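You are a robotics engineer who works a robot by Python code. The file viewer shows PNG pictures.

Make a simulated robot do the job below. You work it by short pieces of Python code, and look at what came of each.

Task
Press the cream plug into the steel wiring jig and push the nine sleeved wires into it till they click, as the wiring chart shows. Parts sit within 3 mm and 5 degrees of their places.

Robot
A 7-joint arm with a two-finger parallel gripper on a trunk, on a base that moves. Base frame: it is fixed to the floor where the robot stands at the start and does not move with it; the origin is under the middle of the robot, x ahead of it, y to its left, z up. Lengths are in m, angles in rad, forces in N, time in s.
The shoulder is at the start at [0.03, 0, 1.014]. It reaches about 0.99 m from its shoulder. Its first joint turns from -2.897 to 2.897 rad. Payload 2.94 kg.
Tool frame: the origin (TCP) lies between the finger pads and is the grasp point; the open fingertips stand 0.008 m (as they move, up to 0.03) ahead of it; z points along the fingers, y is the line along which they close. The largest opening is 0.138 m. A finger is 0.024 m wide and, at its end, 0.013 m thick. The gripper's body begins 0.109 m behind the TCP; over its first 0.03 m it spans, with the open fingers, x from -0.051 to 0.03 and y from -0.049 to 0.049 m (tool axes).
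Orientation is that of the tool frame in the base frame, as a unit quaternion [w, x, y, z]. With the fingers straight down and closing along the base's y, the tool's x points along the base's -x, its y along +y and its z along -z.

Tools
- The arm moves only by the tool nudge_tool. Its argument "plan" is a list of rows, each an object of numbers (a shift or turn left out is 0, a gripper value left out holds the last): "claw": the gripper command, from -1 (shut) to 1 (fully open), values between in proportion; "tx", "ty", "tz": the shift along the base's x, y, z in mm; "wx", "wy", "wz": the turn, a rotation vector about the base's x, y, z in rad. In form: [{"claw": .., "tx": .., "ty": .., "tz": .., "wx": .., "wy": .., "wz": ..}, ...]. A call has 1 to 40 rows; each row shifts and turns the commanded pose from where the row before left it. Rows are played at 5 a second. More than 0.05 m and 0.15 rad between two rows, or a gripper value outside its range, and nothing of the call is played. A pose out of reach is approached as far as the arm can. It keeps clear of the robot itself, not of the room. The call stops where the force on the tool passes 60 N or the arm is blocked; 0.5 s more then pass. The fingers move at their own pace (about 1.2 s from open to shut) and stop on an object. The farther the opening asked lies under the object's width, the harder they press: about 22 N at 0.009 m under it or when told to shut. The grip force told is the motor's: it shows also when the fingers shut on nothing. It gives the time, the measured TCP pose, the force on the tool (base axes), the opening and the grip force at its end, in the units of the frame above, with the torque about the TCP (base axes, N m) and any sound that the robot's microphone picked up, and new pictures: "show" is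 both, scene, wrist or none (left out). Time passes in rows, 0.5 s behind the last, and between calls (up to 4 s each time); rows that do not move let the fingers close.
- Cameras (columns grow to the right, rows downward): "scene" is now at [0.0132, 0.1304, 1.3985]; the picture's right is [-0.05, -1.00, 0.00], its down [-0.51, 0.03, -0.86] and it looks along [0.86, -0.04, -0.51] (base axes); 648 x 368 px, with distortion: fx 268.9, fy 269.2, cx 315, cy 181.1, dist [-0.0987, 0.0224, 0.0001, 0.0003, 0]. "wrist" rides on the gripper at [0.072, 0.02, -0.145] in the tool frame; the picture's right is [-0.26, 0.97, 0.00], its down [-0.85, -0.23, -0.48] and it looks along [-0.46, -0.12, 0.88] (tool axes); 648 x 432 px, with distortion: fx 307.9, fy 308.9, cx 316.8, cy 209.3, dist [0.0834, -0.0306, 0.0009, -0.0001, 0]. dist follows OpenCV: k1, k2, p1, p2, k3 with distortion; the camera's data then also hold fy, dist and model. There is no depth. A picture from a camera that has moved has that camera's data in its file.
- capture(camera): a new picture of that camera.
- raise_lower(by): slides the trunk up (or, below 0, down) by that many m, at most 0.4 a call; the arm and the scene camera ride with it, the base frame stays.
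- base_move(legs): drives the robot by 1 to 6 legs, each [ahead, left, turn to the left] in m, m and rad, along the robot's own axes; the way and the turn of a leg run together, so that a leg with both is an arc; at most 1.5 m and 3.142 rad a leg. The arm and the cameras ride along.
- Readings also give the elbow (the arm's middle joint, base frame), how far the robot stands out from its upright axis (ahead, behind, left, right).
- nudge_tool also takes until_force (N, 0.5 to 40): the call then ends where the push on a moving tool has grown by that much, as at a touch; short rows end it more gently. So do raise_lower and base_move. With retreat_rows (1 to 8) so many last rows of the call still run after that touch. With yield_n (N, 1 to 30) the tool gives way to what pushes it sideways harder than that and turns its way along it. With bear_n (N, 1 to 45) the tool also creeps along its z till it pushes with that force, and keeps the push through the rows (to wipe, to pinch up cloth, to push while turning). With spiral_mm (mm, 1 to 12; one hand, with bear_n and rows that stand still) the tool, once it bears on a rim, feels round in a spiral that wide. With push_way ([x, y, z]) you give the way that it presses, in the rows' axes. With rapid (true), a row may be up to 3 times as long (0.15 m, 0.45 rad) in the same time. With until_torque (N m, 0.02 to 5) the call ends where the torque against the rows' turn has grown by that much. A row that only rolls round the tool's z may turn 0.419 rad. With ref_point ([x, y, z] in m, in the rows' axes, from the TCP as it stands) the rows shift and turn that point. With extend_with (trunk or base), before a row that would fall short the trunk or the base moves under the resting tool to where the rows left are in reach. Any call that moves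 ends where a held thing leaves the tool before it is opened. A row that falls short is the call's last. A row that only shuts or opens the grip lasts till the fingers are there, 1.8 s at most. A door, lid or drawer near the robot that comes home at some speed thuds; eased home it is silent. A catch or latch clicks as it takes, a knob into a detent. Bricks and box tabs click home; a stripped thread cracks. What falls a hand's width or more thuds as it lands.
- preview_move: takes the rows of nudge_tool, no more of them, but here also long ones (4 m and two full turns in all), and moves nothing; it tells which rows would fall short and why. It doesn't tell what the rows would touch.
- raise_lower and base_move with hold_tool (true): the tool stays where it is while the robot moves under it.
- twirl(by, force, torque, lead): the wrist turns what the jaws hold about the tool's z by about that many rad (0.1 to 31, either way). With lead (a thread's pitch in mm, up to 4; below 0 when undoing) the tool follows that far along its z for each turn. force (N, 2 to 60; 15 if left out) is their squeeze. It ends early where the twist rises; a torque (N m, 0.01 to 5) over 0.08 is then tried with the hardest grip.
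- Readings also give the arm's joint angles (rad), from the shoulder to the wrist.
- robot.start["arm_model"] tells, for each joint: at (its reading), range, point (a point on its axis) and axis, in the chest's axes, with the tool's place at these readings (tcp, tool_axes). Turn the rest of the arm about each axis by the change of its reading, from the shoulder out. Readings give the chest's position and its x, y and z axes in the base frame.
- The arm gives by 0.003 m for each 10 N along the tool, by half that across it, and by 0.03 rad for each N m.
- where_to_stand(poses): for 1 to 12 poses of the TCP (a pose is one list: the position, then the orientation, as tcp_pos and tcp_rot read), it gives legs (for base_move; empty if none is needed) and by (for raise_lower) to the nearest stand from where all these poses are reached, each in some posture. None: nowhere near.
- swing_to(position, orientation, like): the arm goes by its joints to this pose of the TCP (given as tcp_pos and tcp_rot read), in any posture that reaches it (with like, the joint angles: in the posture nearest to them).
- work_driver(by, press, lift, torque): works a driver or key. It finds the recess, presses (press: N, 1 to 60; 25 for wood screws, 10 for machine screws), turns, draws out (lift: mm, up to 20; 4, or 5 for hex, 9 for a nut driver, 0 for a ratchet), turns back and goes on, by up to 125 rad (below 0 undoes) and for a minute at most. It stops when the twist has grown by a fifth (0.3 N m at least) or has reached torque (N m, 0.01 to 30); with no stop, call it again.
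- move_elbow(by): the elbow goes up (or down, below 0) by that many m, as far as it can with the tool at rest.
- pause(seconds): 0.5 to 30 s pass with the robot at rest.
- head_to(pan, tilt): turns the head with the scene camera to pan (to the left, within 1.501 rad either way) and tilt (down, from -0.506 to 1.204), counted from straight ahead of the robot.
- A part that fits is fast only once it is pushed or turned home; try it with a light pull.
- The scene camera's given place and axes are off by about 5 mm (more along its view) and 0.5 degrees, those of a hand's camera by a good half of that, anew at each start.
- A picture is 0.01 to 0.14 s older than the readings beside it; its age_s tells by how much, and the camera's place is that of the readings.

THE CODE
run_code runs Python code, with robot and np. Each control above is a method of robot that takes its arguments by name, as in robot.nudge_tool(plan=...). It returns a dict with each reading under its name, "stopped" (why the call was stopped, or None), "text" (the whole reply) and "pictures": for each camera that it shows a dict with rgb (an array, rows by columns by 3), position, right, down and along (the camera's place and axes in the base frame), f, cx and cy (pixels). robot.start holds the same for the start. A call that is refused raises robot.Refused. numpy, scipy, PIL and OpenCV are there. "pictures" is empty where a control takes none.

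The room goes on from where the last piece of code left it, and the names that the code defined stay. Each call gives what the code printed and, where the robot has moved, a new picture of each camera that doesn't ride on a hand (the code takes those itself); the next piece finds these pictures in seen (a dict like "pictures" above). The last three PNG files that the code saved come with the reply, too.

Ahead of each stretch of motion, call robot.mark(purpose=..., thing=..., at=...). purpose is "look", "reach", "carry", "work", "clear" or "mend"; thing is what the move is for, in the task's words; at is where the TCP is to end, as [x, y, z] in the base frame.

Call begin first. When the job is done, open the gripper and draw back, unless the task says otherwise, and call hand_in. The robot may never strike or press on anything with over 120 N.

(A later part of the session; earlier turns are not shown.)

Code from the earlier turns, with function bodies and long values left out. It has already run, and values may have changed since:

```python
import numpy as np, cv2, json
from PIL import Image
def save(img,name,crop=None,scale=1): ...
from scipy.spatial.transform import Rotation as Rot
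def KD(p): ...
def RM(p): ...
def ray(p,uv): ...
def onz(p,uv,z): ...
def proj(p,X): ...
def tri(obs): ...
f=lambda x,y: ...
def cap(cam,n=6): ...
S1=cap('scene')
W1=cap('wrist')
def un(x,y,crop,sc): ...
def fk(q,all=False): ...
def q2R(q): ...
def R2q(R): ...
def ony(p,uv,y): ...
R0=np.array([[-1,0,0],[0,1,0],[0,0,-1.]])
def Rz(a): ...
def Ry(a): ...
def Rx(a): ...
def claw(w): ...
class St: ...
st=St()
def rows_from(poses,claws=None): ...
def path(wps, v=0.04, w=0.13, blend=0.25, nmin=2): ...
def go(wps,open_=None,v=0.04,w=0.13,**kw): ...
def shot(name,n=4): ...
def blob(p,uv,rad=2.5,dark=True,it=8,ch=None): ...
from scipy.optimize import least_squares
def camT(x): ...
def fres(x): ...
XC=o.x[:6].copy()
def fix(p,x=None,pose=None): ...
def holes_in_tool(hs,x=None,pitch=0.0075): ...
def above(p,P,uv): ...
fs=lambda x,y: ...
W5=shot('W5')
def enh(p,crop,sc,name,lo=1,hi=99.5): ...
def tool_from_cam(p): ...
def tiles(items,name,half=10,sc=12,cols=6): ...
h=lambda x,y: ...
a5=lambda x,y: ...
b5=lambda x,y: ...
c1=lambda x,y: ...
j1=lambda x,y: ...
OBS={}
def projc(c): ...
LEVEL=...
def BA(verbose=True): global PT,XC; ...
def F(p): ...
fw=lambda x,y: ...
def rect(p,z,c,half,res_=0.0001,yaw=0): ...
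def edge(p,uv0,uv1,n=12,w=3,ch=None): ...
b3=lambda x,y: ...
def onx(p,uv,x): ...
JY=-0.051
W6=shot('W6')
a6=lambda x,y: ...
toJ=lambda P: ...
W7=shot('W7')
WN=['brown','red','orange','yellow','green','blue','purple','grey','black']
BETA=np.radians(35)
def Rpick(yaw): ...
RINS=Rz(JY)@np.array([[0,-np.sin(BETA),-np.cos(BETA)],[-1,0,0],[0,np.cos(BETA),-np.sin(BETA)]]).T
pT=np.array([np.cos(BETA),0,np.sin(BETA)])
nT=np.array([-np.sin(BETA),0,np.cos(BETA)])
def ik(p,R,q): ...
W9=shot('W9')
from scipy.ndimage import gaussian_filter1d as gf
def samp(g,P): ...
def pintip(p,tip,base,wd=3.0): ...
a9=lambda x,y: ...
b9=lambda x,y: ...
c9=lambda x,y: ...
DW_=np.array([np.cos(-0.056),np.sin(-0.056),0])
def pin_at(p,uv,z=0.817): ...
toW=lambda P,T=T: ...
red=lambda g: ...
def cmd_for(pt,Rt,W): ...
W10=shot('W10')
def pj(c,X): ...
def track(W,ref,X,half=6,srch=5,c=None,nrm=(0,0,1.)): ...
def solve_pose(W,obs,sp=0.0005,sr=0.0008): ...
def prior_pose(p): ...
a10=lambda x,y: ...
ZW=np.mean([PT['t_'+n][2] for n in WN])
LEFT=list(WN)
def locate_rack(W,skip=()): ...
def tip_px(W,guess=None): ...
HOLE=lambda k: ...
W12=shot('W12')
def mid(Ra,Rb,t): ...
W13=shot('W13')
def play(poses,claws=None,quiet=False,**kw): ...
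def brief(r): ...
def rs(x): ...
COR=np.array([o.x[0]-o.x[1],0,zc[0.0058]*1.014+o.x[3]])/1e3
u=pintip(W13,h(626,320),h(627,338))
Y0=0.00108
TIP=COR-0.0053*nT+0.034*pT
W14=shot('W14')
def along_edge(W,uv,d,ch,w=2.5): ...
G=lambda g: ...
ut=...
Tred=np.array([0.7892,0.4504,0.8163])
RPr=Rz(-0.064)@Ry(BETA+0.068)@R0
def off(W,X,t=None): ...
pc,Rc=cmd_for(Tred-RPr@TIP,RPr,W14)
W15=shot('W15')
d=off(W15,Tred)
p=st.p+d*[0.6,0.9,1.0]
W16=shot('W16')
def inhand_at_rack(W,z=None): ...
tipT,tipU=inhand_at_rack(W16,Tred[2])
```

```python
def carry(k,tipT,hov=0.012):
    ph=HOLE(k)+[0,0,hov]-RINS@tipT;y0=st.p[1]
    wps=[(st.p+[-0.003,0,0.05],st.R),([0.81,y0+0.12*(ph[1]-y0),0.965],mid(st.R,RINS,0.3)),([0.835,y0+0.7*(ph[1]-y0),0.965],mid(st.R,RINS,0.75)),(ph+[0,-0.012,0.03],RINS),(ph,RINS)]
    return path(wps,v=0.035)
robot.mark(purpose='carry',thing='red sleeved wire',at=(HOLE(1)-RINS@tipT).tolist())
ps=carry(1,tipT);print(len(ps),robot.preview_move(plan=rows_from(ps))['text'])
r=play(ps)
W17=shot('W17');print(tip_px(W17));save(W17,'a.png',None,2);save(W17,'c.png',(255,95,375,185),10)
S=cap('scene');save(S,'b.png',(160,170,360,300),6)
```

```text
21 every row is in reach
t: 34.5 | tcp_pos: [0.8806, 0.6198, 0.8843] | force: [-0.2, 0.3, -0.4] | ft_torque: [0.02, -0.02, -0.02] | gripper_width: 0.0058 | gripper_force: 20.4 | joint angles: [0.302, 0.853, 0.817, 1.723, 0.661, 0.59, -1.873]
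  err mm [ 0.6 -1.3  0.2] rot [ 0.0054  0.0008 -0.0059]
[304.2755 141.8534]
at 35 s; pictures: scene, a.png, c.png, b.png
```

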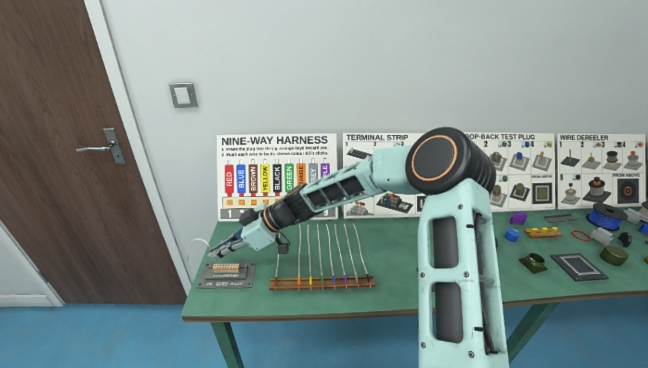

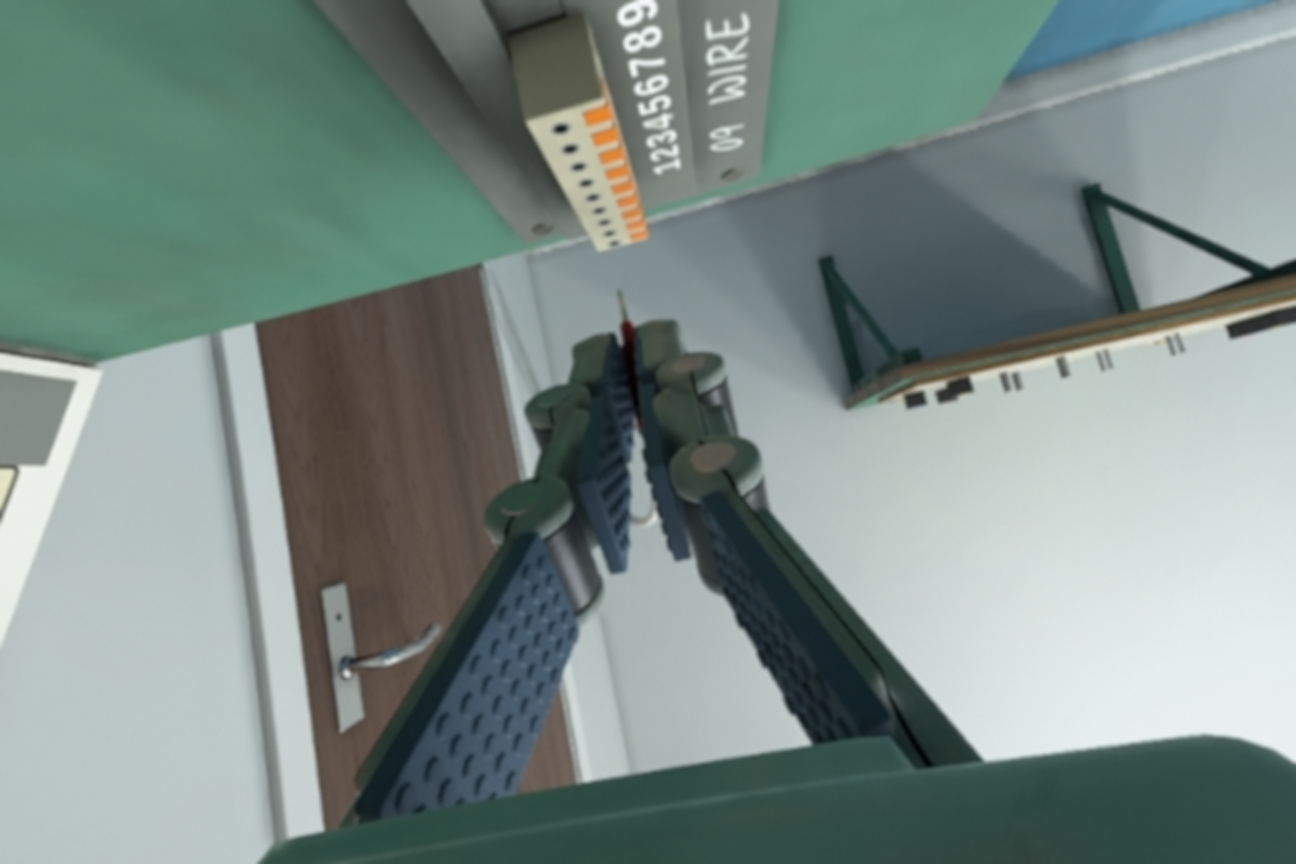

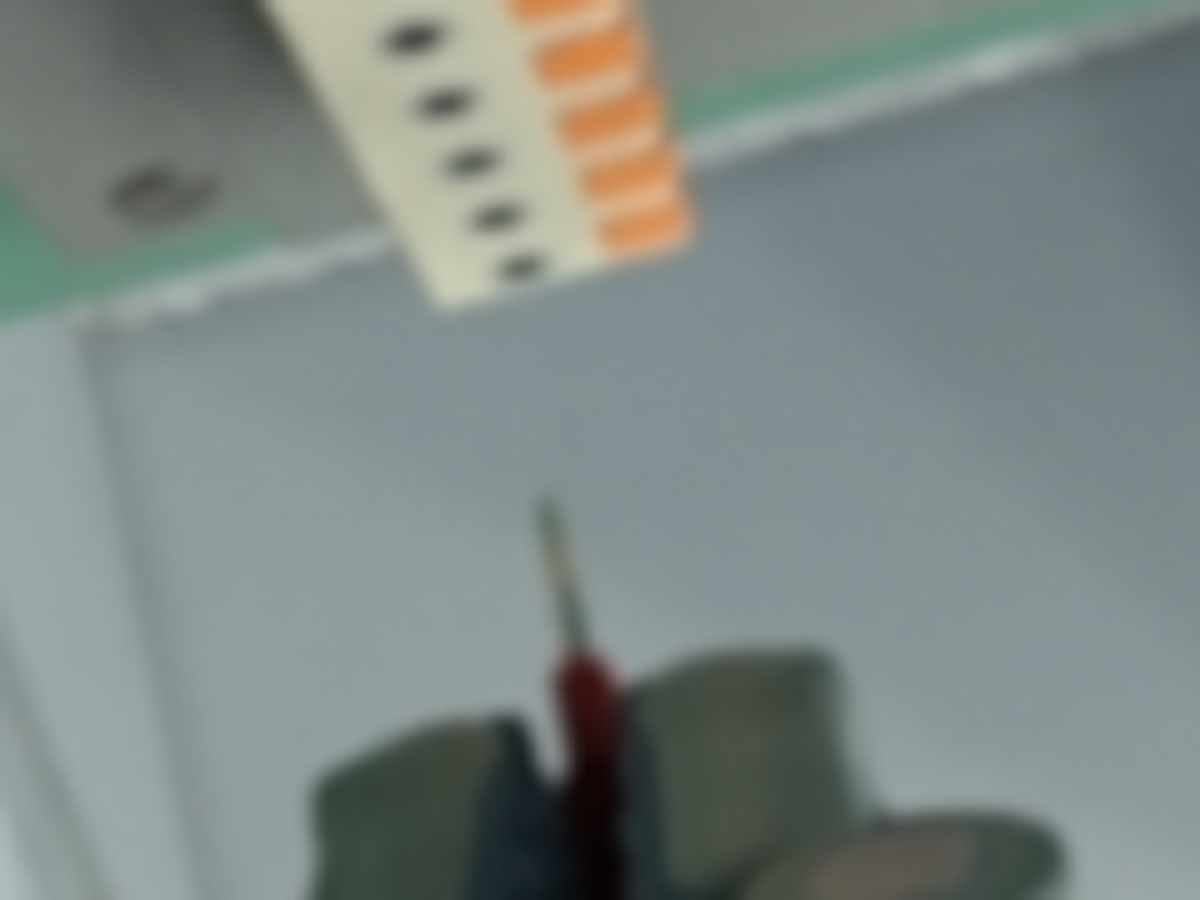

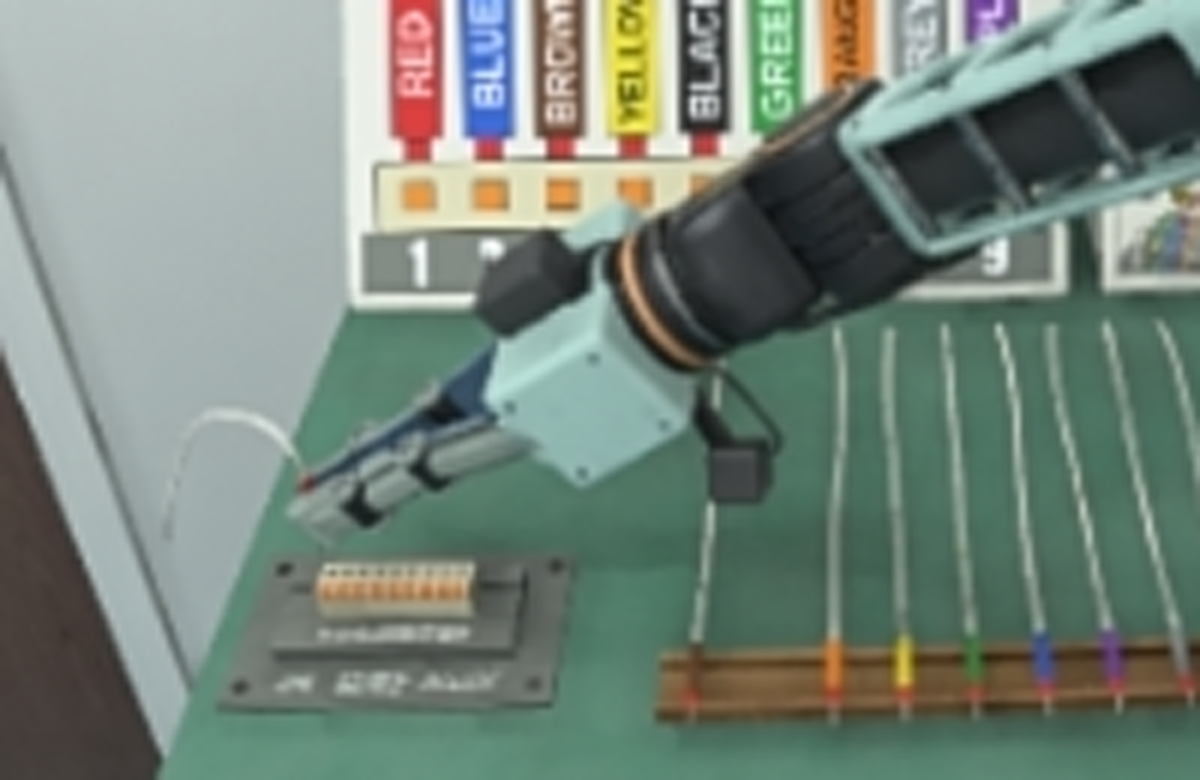

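```python
def hole_px(W,X,c=None):
    # dark centroid on the plug's top plane
    c=c or F(W);g=W['rgbf'].mean(2);X=np.array(X,float);a=np.arange(-30,31)*0.0001;U,V=np.meshgrid(a,a);m=U**2+V**2<=0.003**2
    for _ in range(8):
        P=X+np.c_[U.ravel(),V.ravel(),0*U.ravel()];v=-samp(g,pj(c,P)).reshape(U.shape);w=np.clip(v-np.percentile(v[m],55),0,None)*m
        X=X+[(w*U).sum()/w.sum(),(w*V).sum()/w.sum(),0]
    return pj(c,X)[0]
c=F(W17);print([(pj(c,HOLE(k))[0]).round(1) for k in (1,5,9)], un(520,267,(255,95),10),un(413,37,(255,95),10),h(561,128))
solve_pose(W17,[(HOLE(1),un(520,267,(255,95),10),0.3),(HOLE(5),un(413,37,(255,95),10),0.3),(HOLE(9),h(561,128),0.5),(PT['scrFL'],h(732,175),0.7),(PT['scrBL'],h(542,229),0.7)],sp=0.0015)
locate_rack(W12)
for W in (W12,W13,W17):
    for k in range(1,10):
        if W is W12 and k==1: continue
        OBS['H%d'%k].append((W,hole_px(W,HOLE(k))))
    for n in ['scrFL','scrBL']+(['scrFR','scrBR','plFR','plBR','bwBR'] if W is not W17 else []):
        uu,sc=track(W,W6 if n[-1]=='L' else W9,PT[n],7);print(W['name'],n,sc)
        if uu is not None and sc>0.9: OBS[n].append((W,uu))
    if W is not W17:
        for n in LEFT:
            uu,sc=track(W,W9,PT['t_'+n],5)
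            if uu is not None and sc>0.93 and n!='orange': OBS['t_'+n].append((W,pin_at(W,uu,ZW)))
# lettering as further points
zf=PT['fwFR'][2];zp=PT['plBR'][2]
for n,uv,z in [('d1',a6(447,545),zf),('d3',a6(490,660),zf),('l0',a6(277,485),zp),('lW',a6(350,680),zp)]:
    X=onz(F(W6),uv,z);OBS[n]=[(W6,np.array(uv))]
    for W in (W5,W7,W9,W12,W13,W17):
        uu,sc=track(W,W6,X,5,3)
        if uu is not None and sc>0.92: OBS[n].append((W,uu))
    print(n,[W['name'] for W,_ in OBS[n]])
for n,uv,z in [('d2',a5(242,270),zf),('d5',a5(318,495),zf),('d7',a5(360,630),zf),('lR',a5(160,520),zp)]:
    X=onz(F(W5),uv,z);OBS[n]=[(W5,np.array(uv))]
    for W in (W9,W10,W12,W13,W17):
        uu,sc=track(W,W5,X,6,3)
        if uu is not None and sc>0.92: OBS[n].append((W,uu))
    print(n,[W['name'] for W,_ in OBS[n]])
```

```text
[array([305.4, 125.8]), array([294.1, 104.3]), array([277.4,  72.3])] (306.55, 121.25) (295.85, 98.25) (280.25, 63.75)
 pose corr [ 1.9   2.06  1.65 -0.2  -0.06  0.23] n 5 res px [0.5 0.1 1.  1.  0.4]
 pose corr [-0.39  0.45 -0.42  0.19  0.04 -0.31] n 12 res px [0.2 0.1 0.1 0.1 0.1 0.2 0.3 0.  0.2 0.3 0.2 0.1]
W12 scrFL 0
W12 scrBL 0
W12 scrFR 0.9913619
W12 scrBR 0.95476323
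W12 plFR 0.9911734
W12 plBR 0.9885431
W12 bwBR 0.99472135
W13 scrFL 0
W13 scrBL 0.58641815
W13 scrFR 0.97838855
W13 scrBR 0.8575207
W13 plFR 0.9836874
W13 plBR 0.9837206
W13 bwBR 0.9871821
W17 scrFL 0
W17 scrBL 0.23831643
d1 ['W6', 'W5', 'W7', 'W12', 'W13', 'W17']
d3 ['W6', 'W7', 'W9']
l0 ['W6', 'W5', 'W7', 'W12']
lW ['W6', 'W5', 'W7', 'W9', 'W12', 'W13', 'W17']
d2 ['W5', 'W9', 'W12', 'W13', 'W17']
d5 ['W5', 'W9', 'W12', 'W13', 'W17']
d7 ['W5', 'W9', 'W10', 'W12', 'W13', 'W17']
lR ['W5', 'W9', 'W10', 'W12', 'W13', 'W17']
at 35 s; pictures: none, as the robot has not moved
```

```python
LEVEL+= [['d1','d2','d3','d5','d7'],['l0','lW','lR']]
DIST=[('h0','h8',0.00762*8),('H1','H9',0.00762*8)]
def reBA(**kw):
    global COR,TIP,tipT,Y0,ZW,HOLE,JY
    c0=camT(XC);BA(**kw);c1_=camT(XC);T=lambda X:c1_['position']+RM(c1_)@RM(c0).T@(X-c0['position'])
    COR,TIP,tipT=T(COR),T(TIP),T(tipT);Y0=TIP[1];ZW=np.mean([PT['t_'+n][2] for n in WN])
    print('COR',COR,'TIP',TIP,'tipT',tipT)
reBA()
HH=np.array([PT['H%d'%k] for k in range(1,10)]);HC=HH.mean(0);dd=np.polyfit(np.arange(4,-5,-1),HH,1)[0];print(HC,dd*1e3,np.arctan2(-dd[0],dd[1]))
HOLE=lambda k:HC+dd*(5-k)
print(((HH-[HOLE(k) for k in range(1,10)])*1e3).round(2).tolist())
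def pin_vs_hole(W,k,t=None):
    pp,RR=W['pose'];X=pp+RR@(tipT if t is None else t);d=(X-HOLE(k))@Rz(JY)*1e3
    print(' pin-hole (away,left,up) mm',d.round(2),'axis',((RR@pT)@Rz(JY)).round(3));return X-HOLE(k)
pin_vs_hole(W17,1)
def side(Ws,name,crop=(294,135,330,195),sc=12):
    ims=[]
    for W in Ws:
        im=enh(W,crop,sc,None).copy();q=(pj(camT(XC),tipT)[0]-crop[:2]+0.5)*sc-0.5;cv2.drawMarker(im,(int(q[0]),int(q[1])),(255,0,255),cv2.MARKER_CROSS,30,1);ims.append(im)
    Image.fromarray(np.hstack(ims)).save(name)
side([W16,W17],'a.png')
save(S,'b.png',(200,240,250,280),24)
```

```text
XC [-1.2222 -1.3316  3.7246 -1.2324 -2.9461 -5.0377] sd [0.3535 0.2778 0.4674 0.757  1.208  0.9025] rms 0.27382924106527756
W1 [-0.23  0.92  0.04  0.51  0.1   0.38] vs cmd [-0.26  0.55  0.21]
W5 [ 0.07 -0.15  0.59 -0.28 -0.05  0.04] vs cmd [0.08 2.08 0.18]
W9 [ 0.26 -0.25  0.24 -0.28  0.01  0.07] vs cmd [-1.35  1.46 -0.9 ]
W10 [-0.24 -0.3  -0.62 -0.06 -0.08  1.2 ] vs cmd [-1.43  0.81 -0.54]
W12 [-0.23  0.31 -0.35  0.17 -0.   -0.15] vs cmd [-0.62  2.58 -0.4 ]
W13 [ 0.06 -0.37 -0.12 -0.45  0.09 -0.92] vs cmd [ 0.06 -0.37 -0.12]
W2 [-0.28  0.02 -0.22 -0.11  0.15  0.07] vs cmd [0.07 0.02 0.38]
W3 [ 0.22 -0.21  0.05 -0.01 -0.02 -0.11] vs cmd [0.72 0.2  0.23]
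W6 [-0.34  0.72  0.06  0.12  0.07 -0.05] vs cmd [-0.71  0.64 -0.8 ]
W7 [ 0.65 -0.4   0.17 -0.1  -0.09 -0.02] vs cmd [0.05 0.59 3.44]
W17 [0.16 0.08 0.14 0.03 0.05 0.26] vs cmd [ 0.51 -1.35 -0.03]
outliers []
COR [-0.0115  0.0002  0.0242] TIP [0.0194 0.0002 0.0394] tipT [ 0.0193 -0.      0.0401]
[0.8778 0.6103 0.8319] [0.4424 7.6081 0.0055] -0.058080273198139784
[[-0.0, -0.02, 0.04], [0.01, 0.0, -0.01], [0.0, 0.0, -0.03], [-0.01, 0.0, -0.0], [-0.01, 0.01, 0.0], [0.01, 0.01, -0.01], [-0.0, 0.01, -0.02], [0.01, -0.01, 0.02], [0.0, -0.01, 0.01]]
 pin-hole (away,left,up) mm [ 2.05  1.05 13.42] axis [-0.001  0.004 -1.   ]
at 35 s; pictures: a.png, b.png
```

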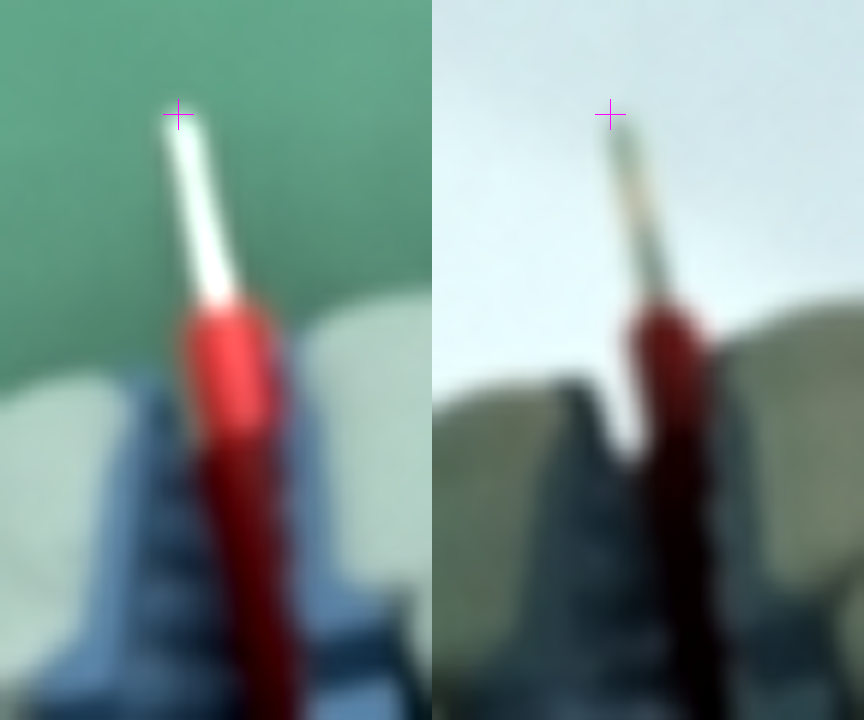

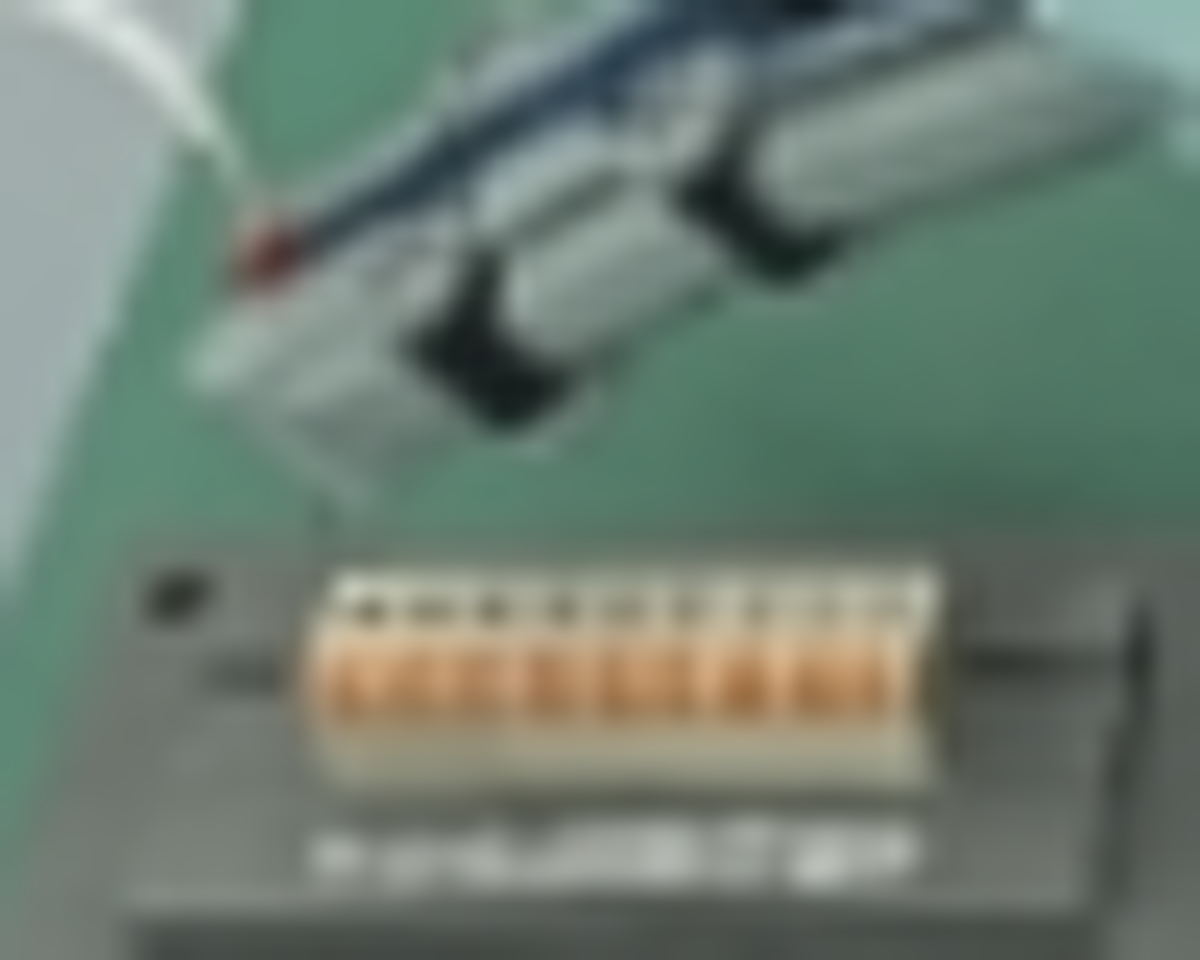

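```python
s24=lambda x,y:un(x,y,(200,240),24)
sob=[(PT['scrBL'],blob(S,s24(175,595),2.2)),(PT['scrBR'],blob(S,un(555,565,(160,170),6),2.2)),(PT['scrFL'],blob(S,un(239,688,(160,170),6),2.2)),(PT['scrFR'],blob(S,un(534,684,(160,170),6),2.2))]
sob+=[(HOLE(k),s24(x,y)) for k,(x,y) in zip(range(1,10),[(370,612),(431,611),(493,610),(561,609),(625,609),(688,608),(756,607),(820,606),(884,605)])]
sob+=[(PT['t_'+n]+0.044*DW_,un(x,y,(160,170),6)) for n,(x,y) in dict(orange=(834,639),yellow=(903,636),blue=(1041,631),purple=(1111,629)).items()]
def scam(x,S=S):
    c=dict(S);R=Rot.from_rotvec(x[3:]).as_matrix()@RM(S1);c.update(position=S1['position']+x[:3],right=R[:,0],down=R[:,1],along=R[:,2]);return c
o=least_squares(lambda x:np.r_[np.concatenate([proj(scam(x),X)-u for X,u in sob])/0.25,x[:3]/0.006,x[3:]/0.009],np.zeros(6));XS=o.x;print(XS,(o.fun[:-6]*.25).round(2))
def scene_overlay(S,W,name,crop=(200,240,250,280),sc=24):
    im=enh(S,crop,sc,None).copy();pp,RR=W['pose']
    for s_ in (0,0.01,0.017,0.044):
        q=(proj(scam(XS),pp+RR@(tipT-s_*pT))-crop[:2]+0.5)*sc-0.5;cv2.circle(im,(int(q[0]),int(q[1])),4,(0,255,255),1)
    Image.fromarray(im).save(name)
S=cap('scene',12);scene_overlay(S,W17,'a.png',(204,244,226,270),40)
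```

```text
[-0.0055 -0.0009 -0.0019  0.0008  0.0033  0.0098] [-0.05 -0.09  0.06 -0.19  0.03  0.07 -0.08  0.07 -0.33 -0.03 -0.14 -0.01  0.02  0.01 -0.07  0.03  0.01  0.    0.13  0.02  0.05  0.03  0.14  0.04
  0.23  0.05  0.11 -0.04  0.12  0.09  0.03  0.02 -0.25 -0.08]
at 35 s; pictures: a.png
```

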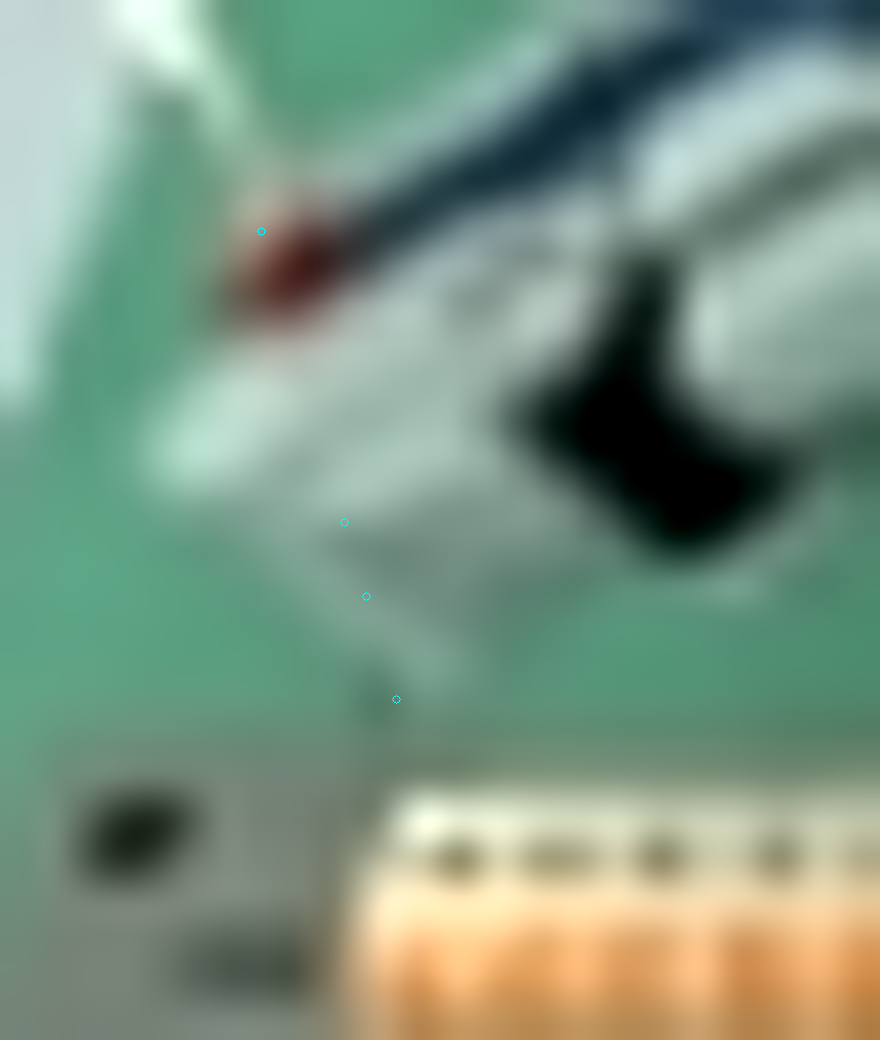

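```python
DONE=[]
def locate_jig(W,k):
    W.pop('pose',None)
    for it in range(2):
        obs=[]
        for n in ['d1','d2','d5','d7','lW','lR']:
            uu,sc=track(W,W17,PT[n],6,6 if it==0 else 2)
            if uu is not None and sc>0.9: obs.append((PT[n],uu,0.2))
        for n in ['scrBL','scrFL']:
            uu,sc=track(W,W17,PT[n],8,6 if it==0 else 2)
            if uu is not None and sc>0.93: obs.append((PT[n],uu,0.3))
        if it==1:
            for j in range(k+1,10): obs.append((HOLE(j),hole_px(W,HOLE(j)),0.12))
        solve_pose(W,obs) if it==1 else quiet(solve_pose,W,obs)
import io,contextlib
def quiet(f,*a,**k):
    with contextlib.redirect_stdout(io.StringIO()): return f(*a,**k)
def view_ins(W,k,name,crop=(280,110,345,190),sc=12):
    im=enh(W,crop,sc,None).copy()
    for uv,col in [(pj(camT(XC),tipT)[0],(255,0,255)),(pj(F(W),HOLE(k))[0],(0,255,255))]:
        q=(uv-crop[:2]+0.5)*sc-0.5;cv2.drawMarker(im,(int(q[0]),int(q[1])),col,cv2.MARKER_CROSS,24,1)
    if name: Image.fromarray(im).save(name)
    return im
tipT=tipT+[0,0.00025,0]
d=pin_vs_hole(W17,1)
r=go([(st.p-d+[0,0,0.0025],st.R)],v=0.006)
W18=shot('W18');locate_jig(W18,1);d=pin_vs_hole(W18,1);view_ins(W18,1,'a.png')
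```

```text
pin-hole (away,left,up) mm [ 1.8   1.05 13.42] axis [-0.001  0.004 -1.   ]
t: 36.5 | tcp_pos: [0.8794, 0.6206, 0.8731] | force: [-0.2, -0.4, 0.0] | ft_torque: [0.01, -0.01, 0.0] | gripper_width: 0.0058 | gripper_force: 20.9 | joint angles: [0.304, 0.878, 0.819, 1.73, 0.66, 0.569, -1.89]
  err mm [ 1.3  0.4 -0.1] rot [ 0.0035  0.0014 -0.004 ]
 pose corr [ 0.18 -0.34  0.08  0.59  0.08 -0.36] n 15 res px [0.  0.  0.  0.1 0.1 0.  0.5 0.1 0.2 0.2 0.1 0.2 0.1 0.1 0.1]
 pin-hole (away,left,up) mm [-0.1   1.05  2.44] axis [-0.002  0.004 -1.   ]
at 37 s; pictures: scene, a.png
```

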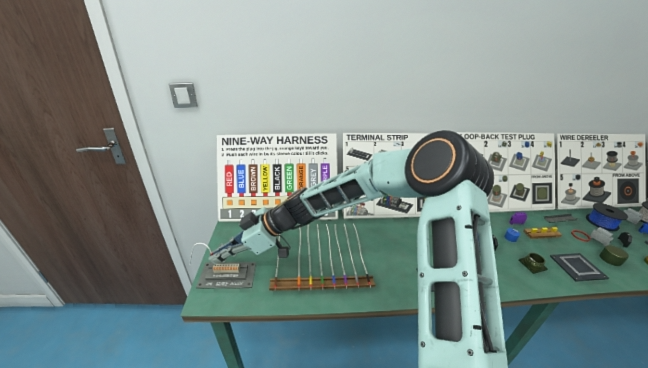

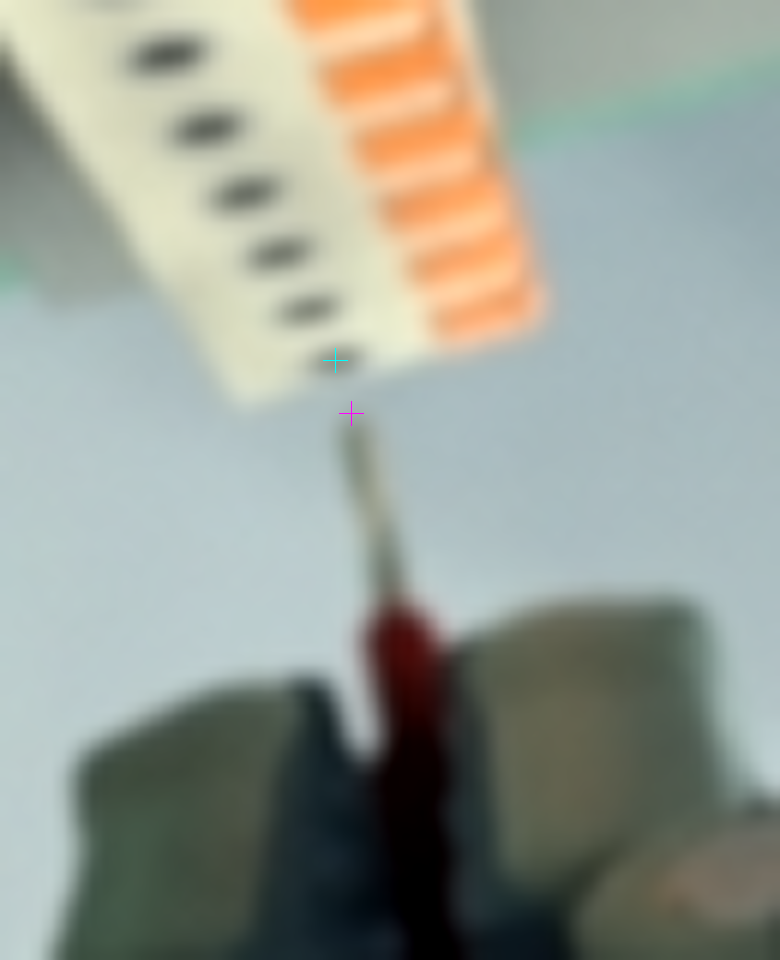

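```python
p=st.p-d*[1,1,0]-[0,0,0.0005]
ps=[(p-[0,0,0.0015*i],st.R) for i in range(10)]
robot.mark(purpose='work',thing='red sleeved wire into hole 1',at=ps[-1][0].tolist())
r=play(ps,until_force=4)
W19=shot('W19');locate_jig(W19,1);d=pin_vs_hole(W19,1);view_ins(W19,1,'a.png')
```

```text
t: 38.8 | tcp_pos: [0.8781, 0.6191, 0.8661] | force: [0.0, -0.1, -0.9] | ft_torque: [-0.06, -0.03, 0.0] | gripper_width: 0.0058 | gripper_force: 21.3 | joint angles: [0.304, 0.89, 0.817, 1.731, 0.654, 0.562, -1.899] | stopped in row 8: the force on the tool changed by as much as was asked; the commanded pose now lies on the row's line, as far along as the tool got
  err mm [-0.1 -0.   6.9] rot [ 0.0016  0.0021 -0.0021]
 pose corr [ 0.88 -0.18 -0.41  0.67  0.3  -0.87] n 14 res px [0.  0.1 0.1 0.1 0.1 0.1 0.1 0.2 0.5 0.1 0.1 0.1 0.  0.1]
 pin-hole (away,left,up) mm [-0.02 -0.3  -4.57] axis [-0.002  0.002 -1.   ]
at 39 s; pictures: scene, a.png
```

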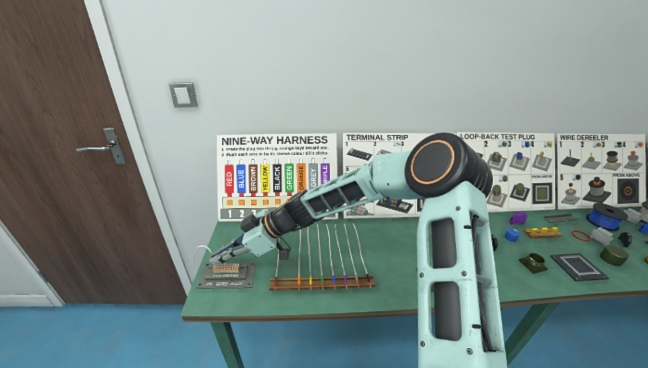

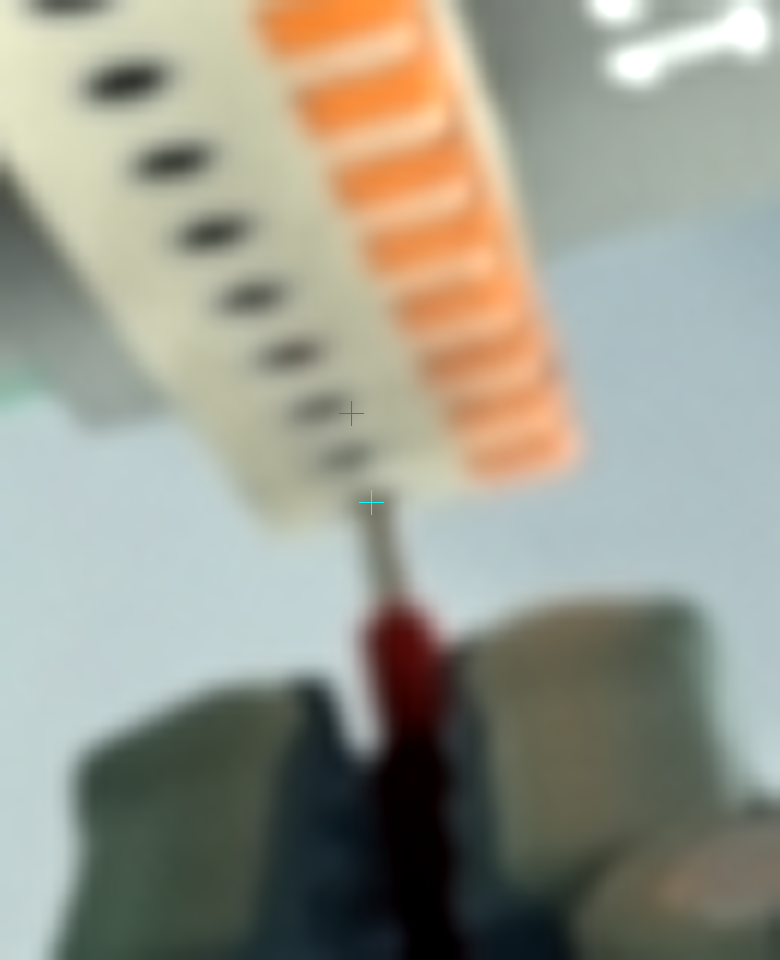

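```python
ps=[(st.p-[0,0,0.0015*i],st.R) for i in range(1,8)]
r=play(ps,until_force=13)
W20=shot('W20');locate_jig(W20,1);d=pin_vs_hole(W20,1);view_ins(W20,1,'a.png')
```

```text
t: 40.6 | tcp_pos: [0.8792, 0.6189, 0.8581] | force: [-0.6, -2.6, 6.0] | ft_torque: [0.05, -0.01, 0.01] | gripper_width: 0.0058 | gripper_force: 20.8 | joint angles: [0.307, 0.913, 0.82, 1.731, 0.654, 0.55, -1.915] | heard: snap
  err mm [ 1.1 -0.2  2.5] rot [ 0.0069 -0.002  -0.0026]
 pose corr [ 0.11 -0.45  0.31 -0.04  2.03 -0.63] n 14 res px [0.2 0.2 0.2 0.3 0.2 0.2 0.5 0.6 0.3 0.  0.1 0.2 0.  0.1]
 pin-hole (away,left,up) mm [ -0.    -0.1  -11.25] axis [-0.002  0.008 -1.   ]
at 41 s; pictures: scene, a.png
```

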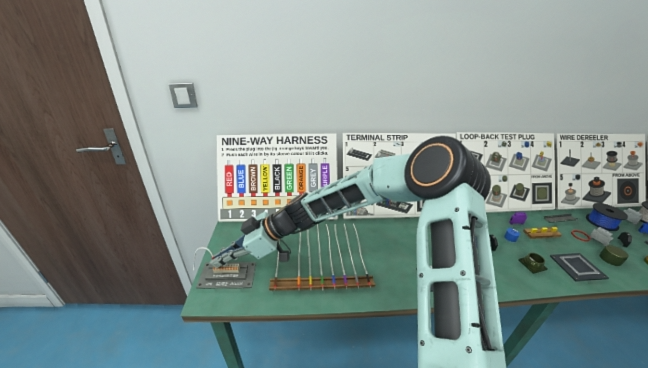

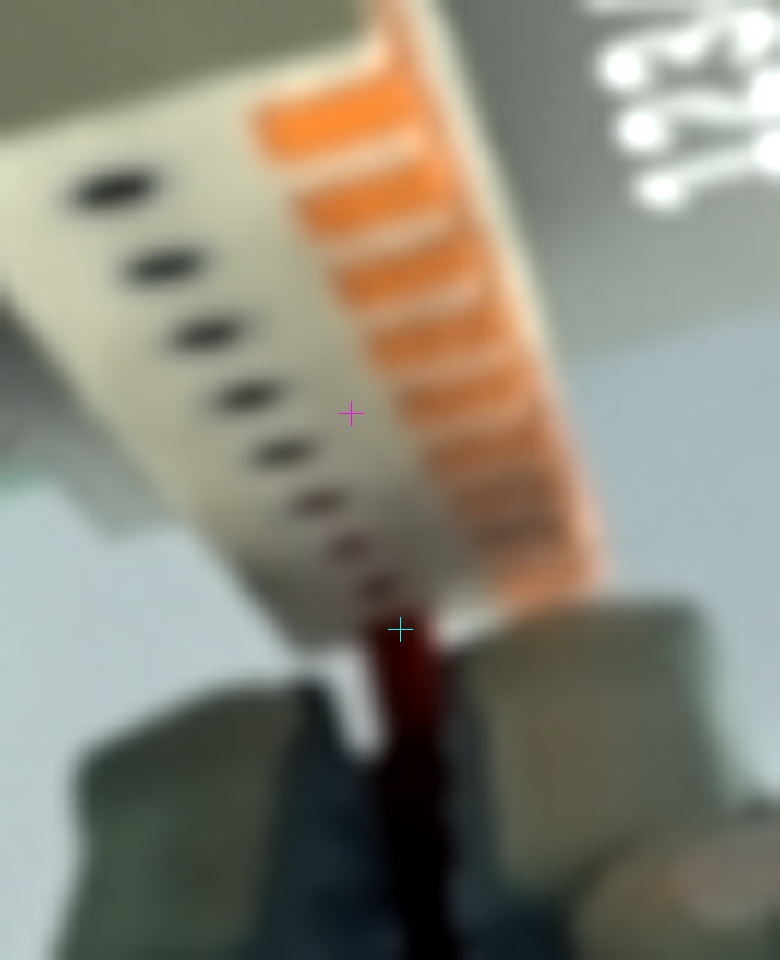

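```python
p=st.p+[0,0,0.0055]
r=play([(st.p+[0,0,0.003],st.R),(p,st.R),(p,st.R),(p,st.R)])
W21=shot('W21');locate_jig(W21,1);d=pin_vs_hole(W21,1);view_ins(W21,1,'a.png')
```

```text
t: 41.4 | tcp_pos: [0.8793, 0.6192, 0.8584] | force: [0.2, -3.1, -4.2] | mean force: [-0.52, -2.27, -4.69] | ft_torque: [-0.17, 0.09, 0.0] | gripper_width: 0.0058 | gripper_force: 21.0 | joint angles: [0.298, 0.901, 0.813, 1.731, 0.649, 0.553, -1.901]
  err mm [ 1.2  0.1 -2.7] rot [-0.0044 -0.0005 -0.0019]
 pose corr [-0.32 -0.12  0.64 -0.23  1.21 -0.71] n 14 res px [0.1 0.2 0.1 0.1 0.2 0.2 0.5 0.6 0.1 0.1 0.1 0.1 0.1 0. ]
 pin-hole (away,left,up) mm [ -0.05  -0.12 -11.15] axis [-0.003 -0.005 -1.   ]
at 41 s; pictures: scene, a.png
```

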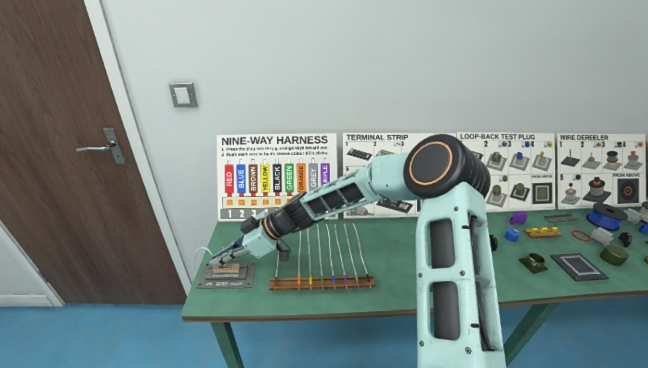

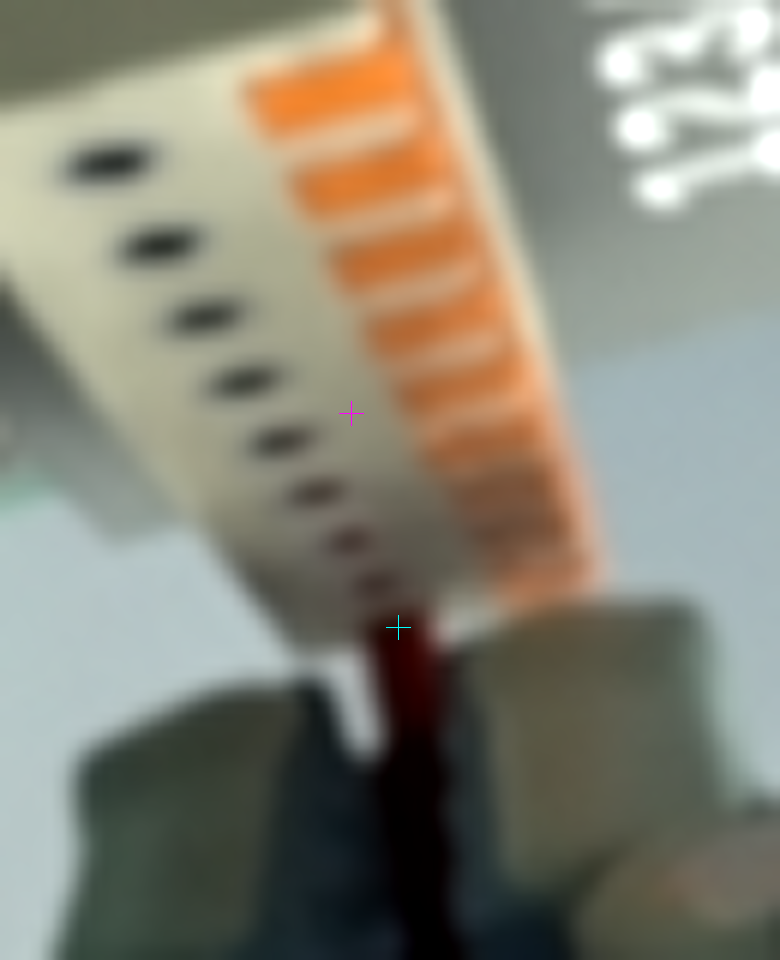

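```python
DONE.append('red')
TIP=COR-0.0050*nT+0.034*pT
RP=Rpick(-0.054)
def to_wire(n,hov=0.007):
    pt=PT['t_'+n]-RP@TIP
    a=st.p-st.R[:,2]*0.035
    wps=[(a,st.R),([0.85,0.45*a[1]+0.55*pt[1],0.905],mid(st.R,RP,0.6)),(pt+[0,0.003,0.035],RP),(pt+[0,0,hov],RP)]
    return path(wps,v=0.035),pt
KP=np.array([[0.072,0.02,-0.145],[0.085,0.02,-0.165],[-0.075,0,-0.14],[-0.051,0.05,-0.109],[-0.051,-0.05,-0.109],[0.03,0.05,-0.109],[0.03,-0.05,-0.109],[0,0,-0.272],[0,0,0.027]])
def clear(ps):
    P=np.array([p+KP@R.T for p,R in ps]);print('min z',P[:,:,2].min(0).round(3),'green',np.linalg.norm(P-[1.015,0.51,0.83],axis=2).min().round(3),'max x',P[:,:,0].max().round(3))
ps,pt=to_wire('blue');clear(ps);print(len(ps))
def release_and_reach(prev,n):
    ps,pt=to_wire(n)
    robot.mark(purpose='clear',thing=prev+' sleeved wire',at=(st.p-st.R[:,2]*0.035).tolist())
    play([(st.p,st.R)],[claw(0.016)],quiet=True)
    robot.mark(purpose='reach',thing=n+' sleeved wire',at=pt.tolist())
    r=play(ps);W=shot('hov_'+n);locate_rack(W);off(W,PT['t_'+n]);return W
Wh=release_and_reach('red','blue');save(Wh,'a.png',None,2)
S=cap('scene');save(S,'b.png',(160,190,360,300),6)
```

```text
min z [0.894 0.895 0.913 0.901 0.901 0.908 0.907 1.025 0.819] green 0.122 max x 0.985
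20
t: 47.2 | tcp_pos: [0.8289, 0.3192, 0.8433] | force: [-0.5, 0.3, -1.0] | ft_torque: [0.0, 0.0, 0.05] | gripper_width: 0.0158 | gripper_force: 0.0 | joint angles: [-0.119, 0.888, -0.038, 1.218, 0.08, 1.646, 0.061]
  err mm [-0.3  0.1  1.9] rot [0.0047 0.0009 0.0022]
 pose corr [ 0.29 -0.31 -0.62 -0.29 -0.05 -0.88] n 8 res px [0.5 0.1 0.1 0.2 0.2 0.1 0.2 0.1]
 off p,y,n [-0.21  0.31  8.38]
at 47 s; pictures: scene, a.png, b.png
```

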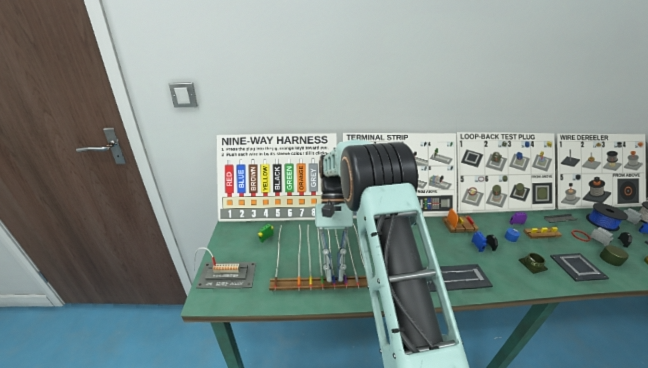

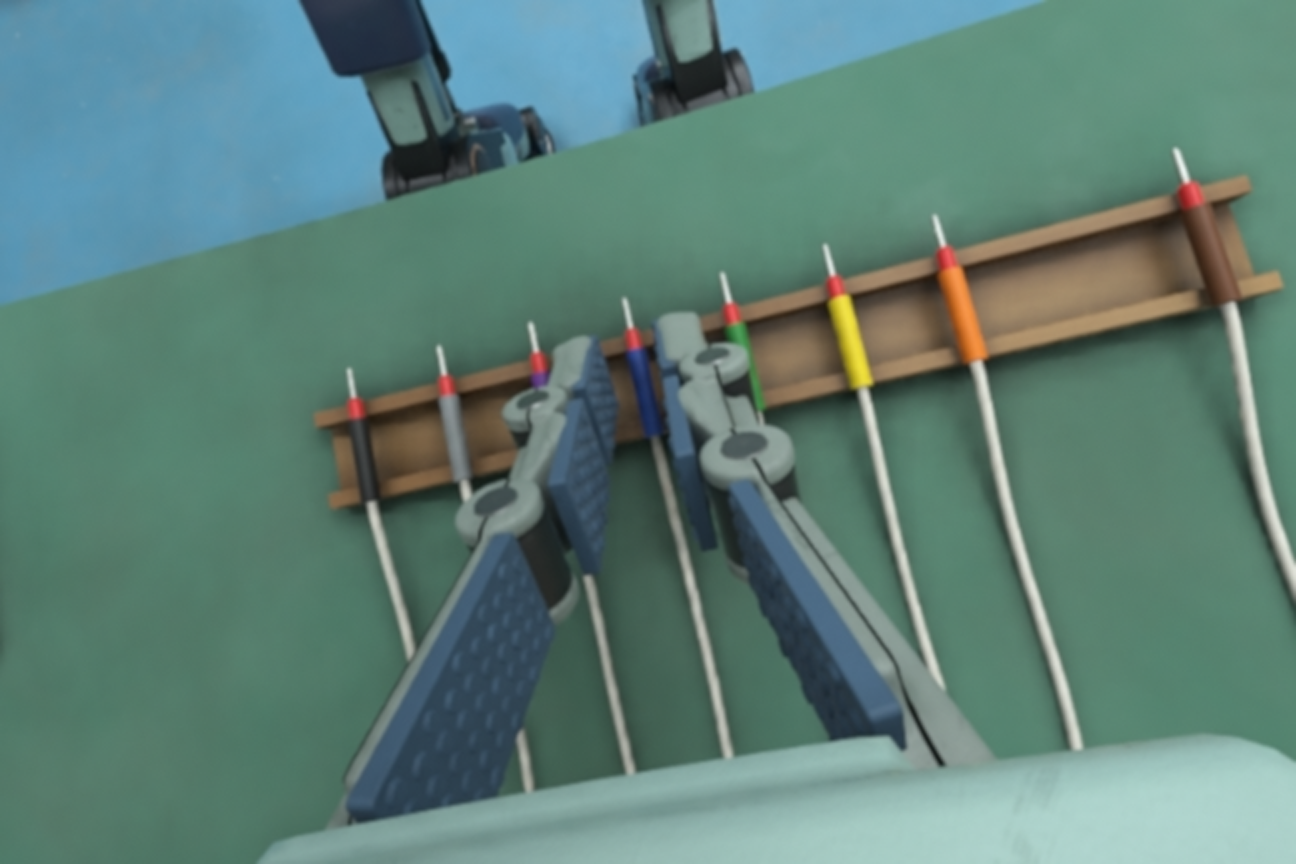

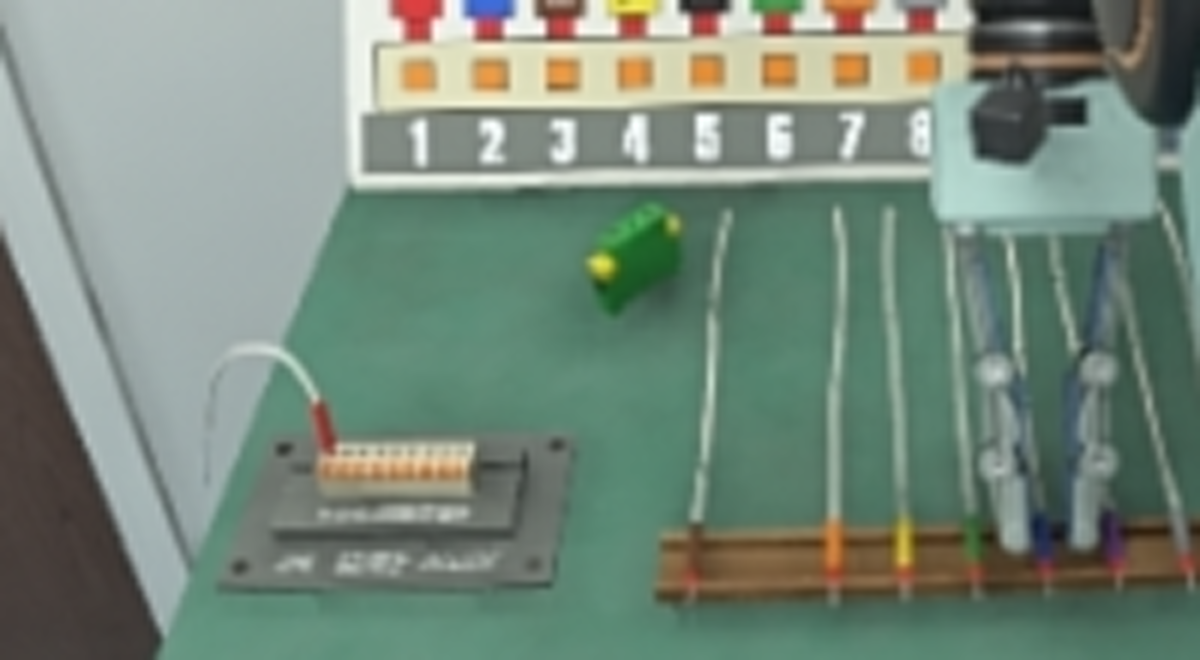

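```python
WB=Wh
for n,uv in dict(rkFL=h(1243,186),rkBL=h(1274,281),rkFR=h(321,418),rkBR=h(335,500)).items():
    X=onz(F(WB),uv,ZW-0.003);ob=[(WB,np.array(uv))]
    for W in (W1,W9,W10,W12,W13):
        uu,sc=track(W,WB,X,6,3)
        if uu is not None and sc>0.93: ob.append((W,uu))
    X,e=tri([(F(W),u) for W,u in ob]);print(n,X,np.array(e));PT[n]=X;OBS[n]=ob
def locate_rack(W,skip=()):
    obs=[]
    for n in LEFT:
        if n in skip: continue
        u,sc=track(W,WB,PT['t_'+n],5)
        if u is not None and sc>0.9: obs.append((PT['t_'+n],pin_at(W,u,ZW),0.25))
    for n in ['scrFR','scrBR','plFR','plBR','bwBR','d7','lR']+[k for k in PT if k.startswith('rk')]:
        u,sc=max([track(W,ref,PT[n],7) for ref in ([W9,WB] if n[:2]=='rk' else [W9])],key=lambda a:a[1])
        if u is not None and sc>0.93: obs.append((PT[n],u,0.3))
    solve_pose(W,obs)
def grip(n,Wh):
    global tipT,tipU,Wg
    pc,Rc=cmd_for(PT['t_'+n]-RP@TIP,RP,Wh)
    m=pc+[0,0,0.003]
    r=play([(m,Rc),(pc,Rc),(pc,Rc),(pc,Rc)],[None,claw(0.012),None,-1])
    Wg=shot('grip_'+n);locate_rack(Wg,[n]);off(Wg,PT['t_'+n]);tipT,tipU=inhand_at_rack(Wg);enh(Wg,(240,120,400,230),6,'a.png')
grip('blue',Wh)
```

```text
rkFL [0.85   0.3473 0.9844] [0.]
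rkBL [0.8309 0.5961 0.6757] [0.]
rkFR [0.7982 0.2134 0.8086] [0.24 0.21 0.38]
rkBR [0.8259 0.2127 0.8093] [0.12 0.13 0.25]
t: 48.3 | tcp_pos: [0.8298, 0.3194, 0.8334] | force: [0.4, 1.1, 0.4] | mean force: [-0.15, 0.19, -0.19] | ft_torque: [-0.03, 0.03, -0.01] | gripper_width: 0.006 | gripper_force: 21.2 | joint angles: [-0.124, 0.902, -0.04, 1.22, 0.077, 1.63, 0.068]
  err mm [ 0.4 -0.1  0.4] rot [-0.      0.0037  0.0048]
 pose corr [-0.27  0.23 -0.35 -0.11 -0.   -0.23] n 9 res px [0.2 0.1 0.3 0.  0.1 0.1 0.2 0.3 0.1]
 off p,y,n [-0.25 -0.27 -0.37]
 tip px [308.69 144.68] off p,y,n [-0.25 -0.09 -0.37] by parallax n -0.62
at 48 s; pictures: scene, a.png
```

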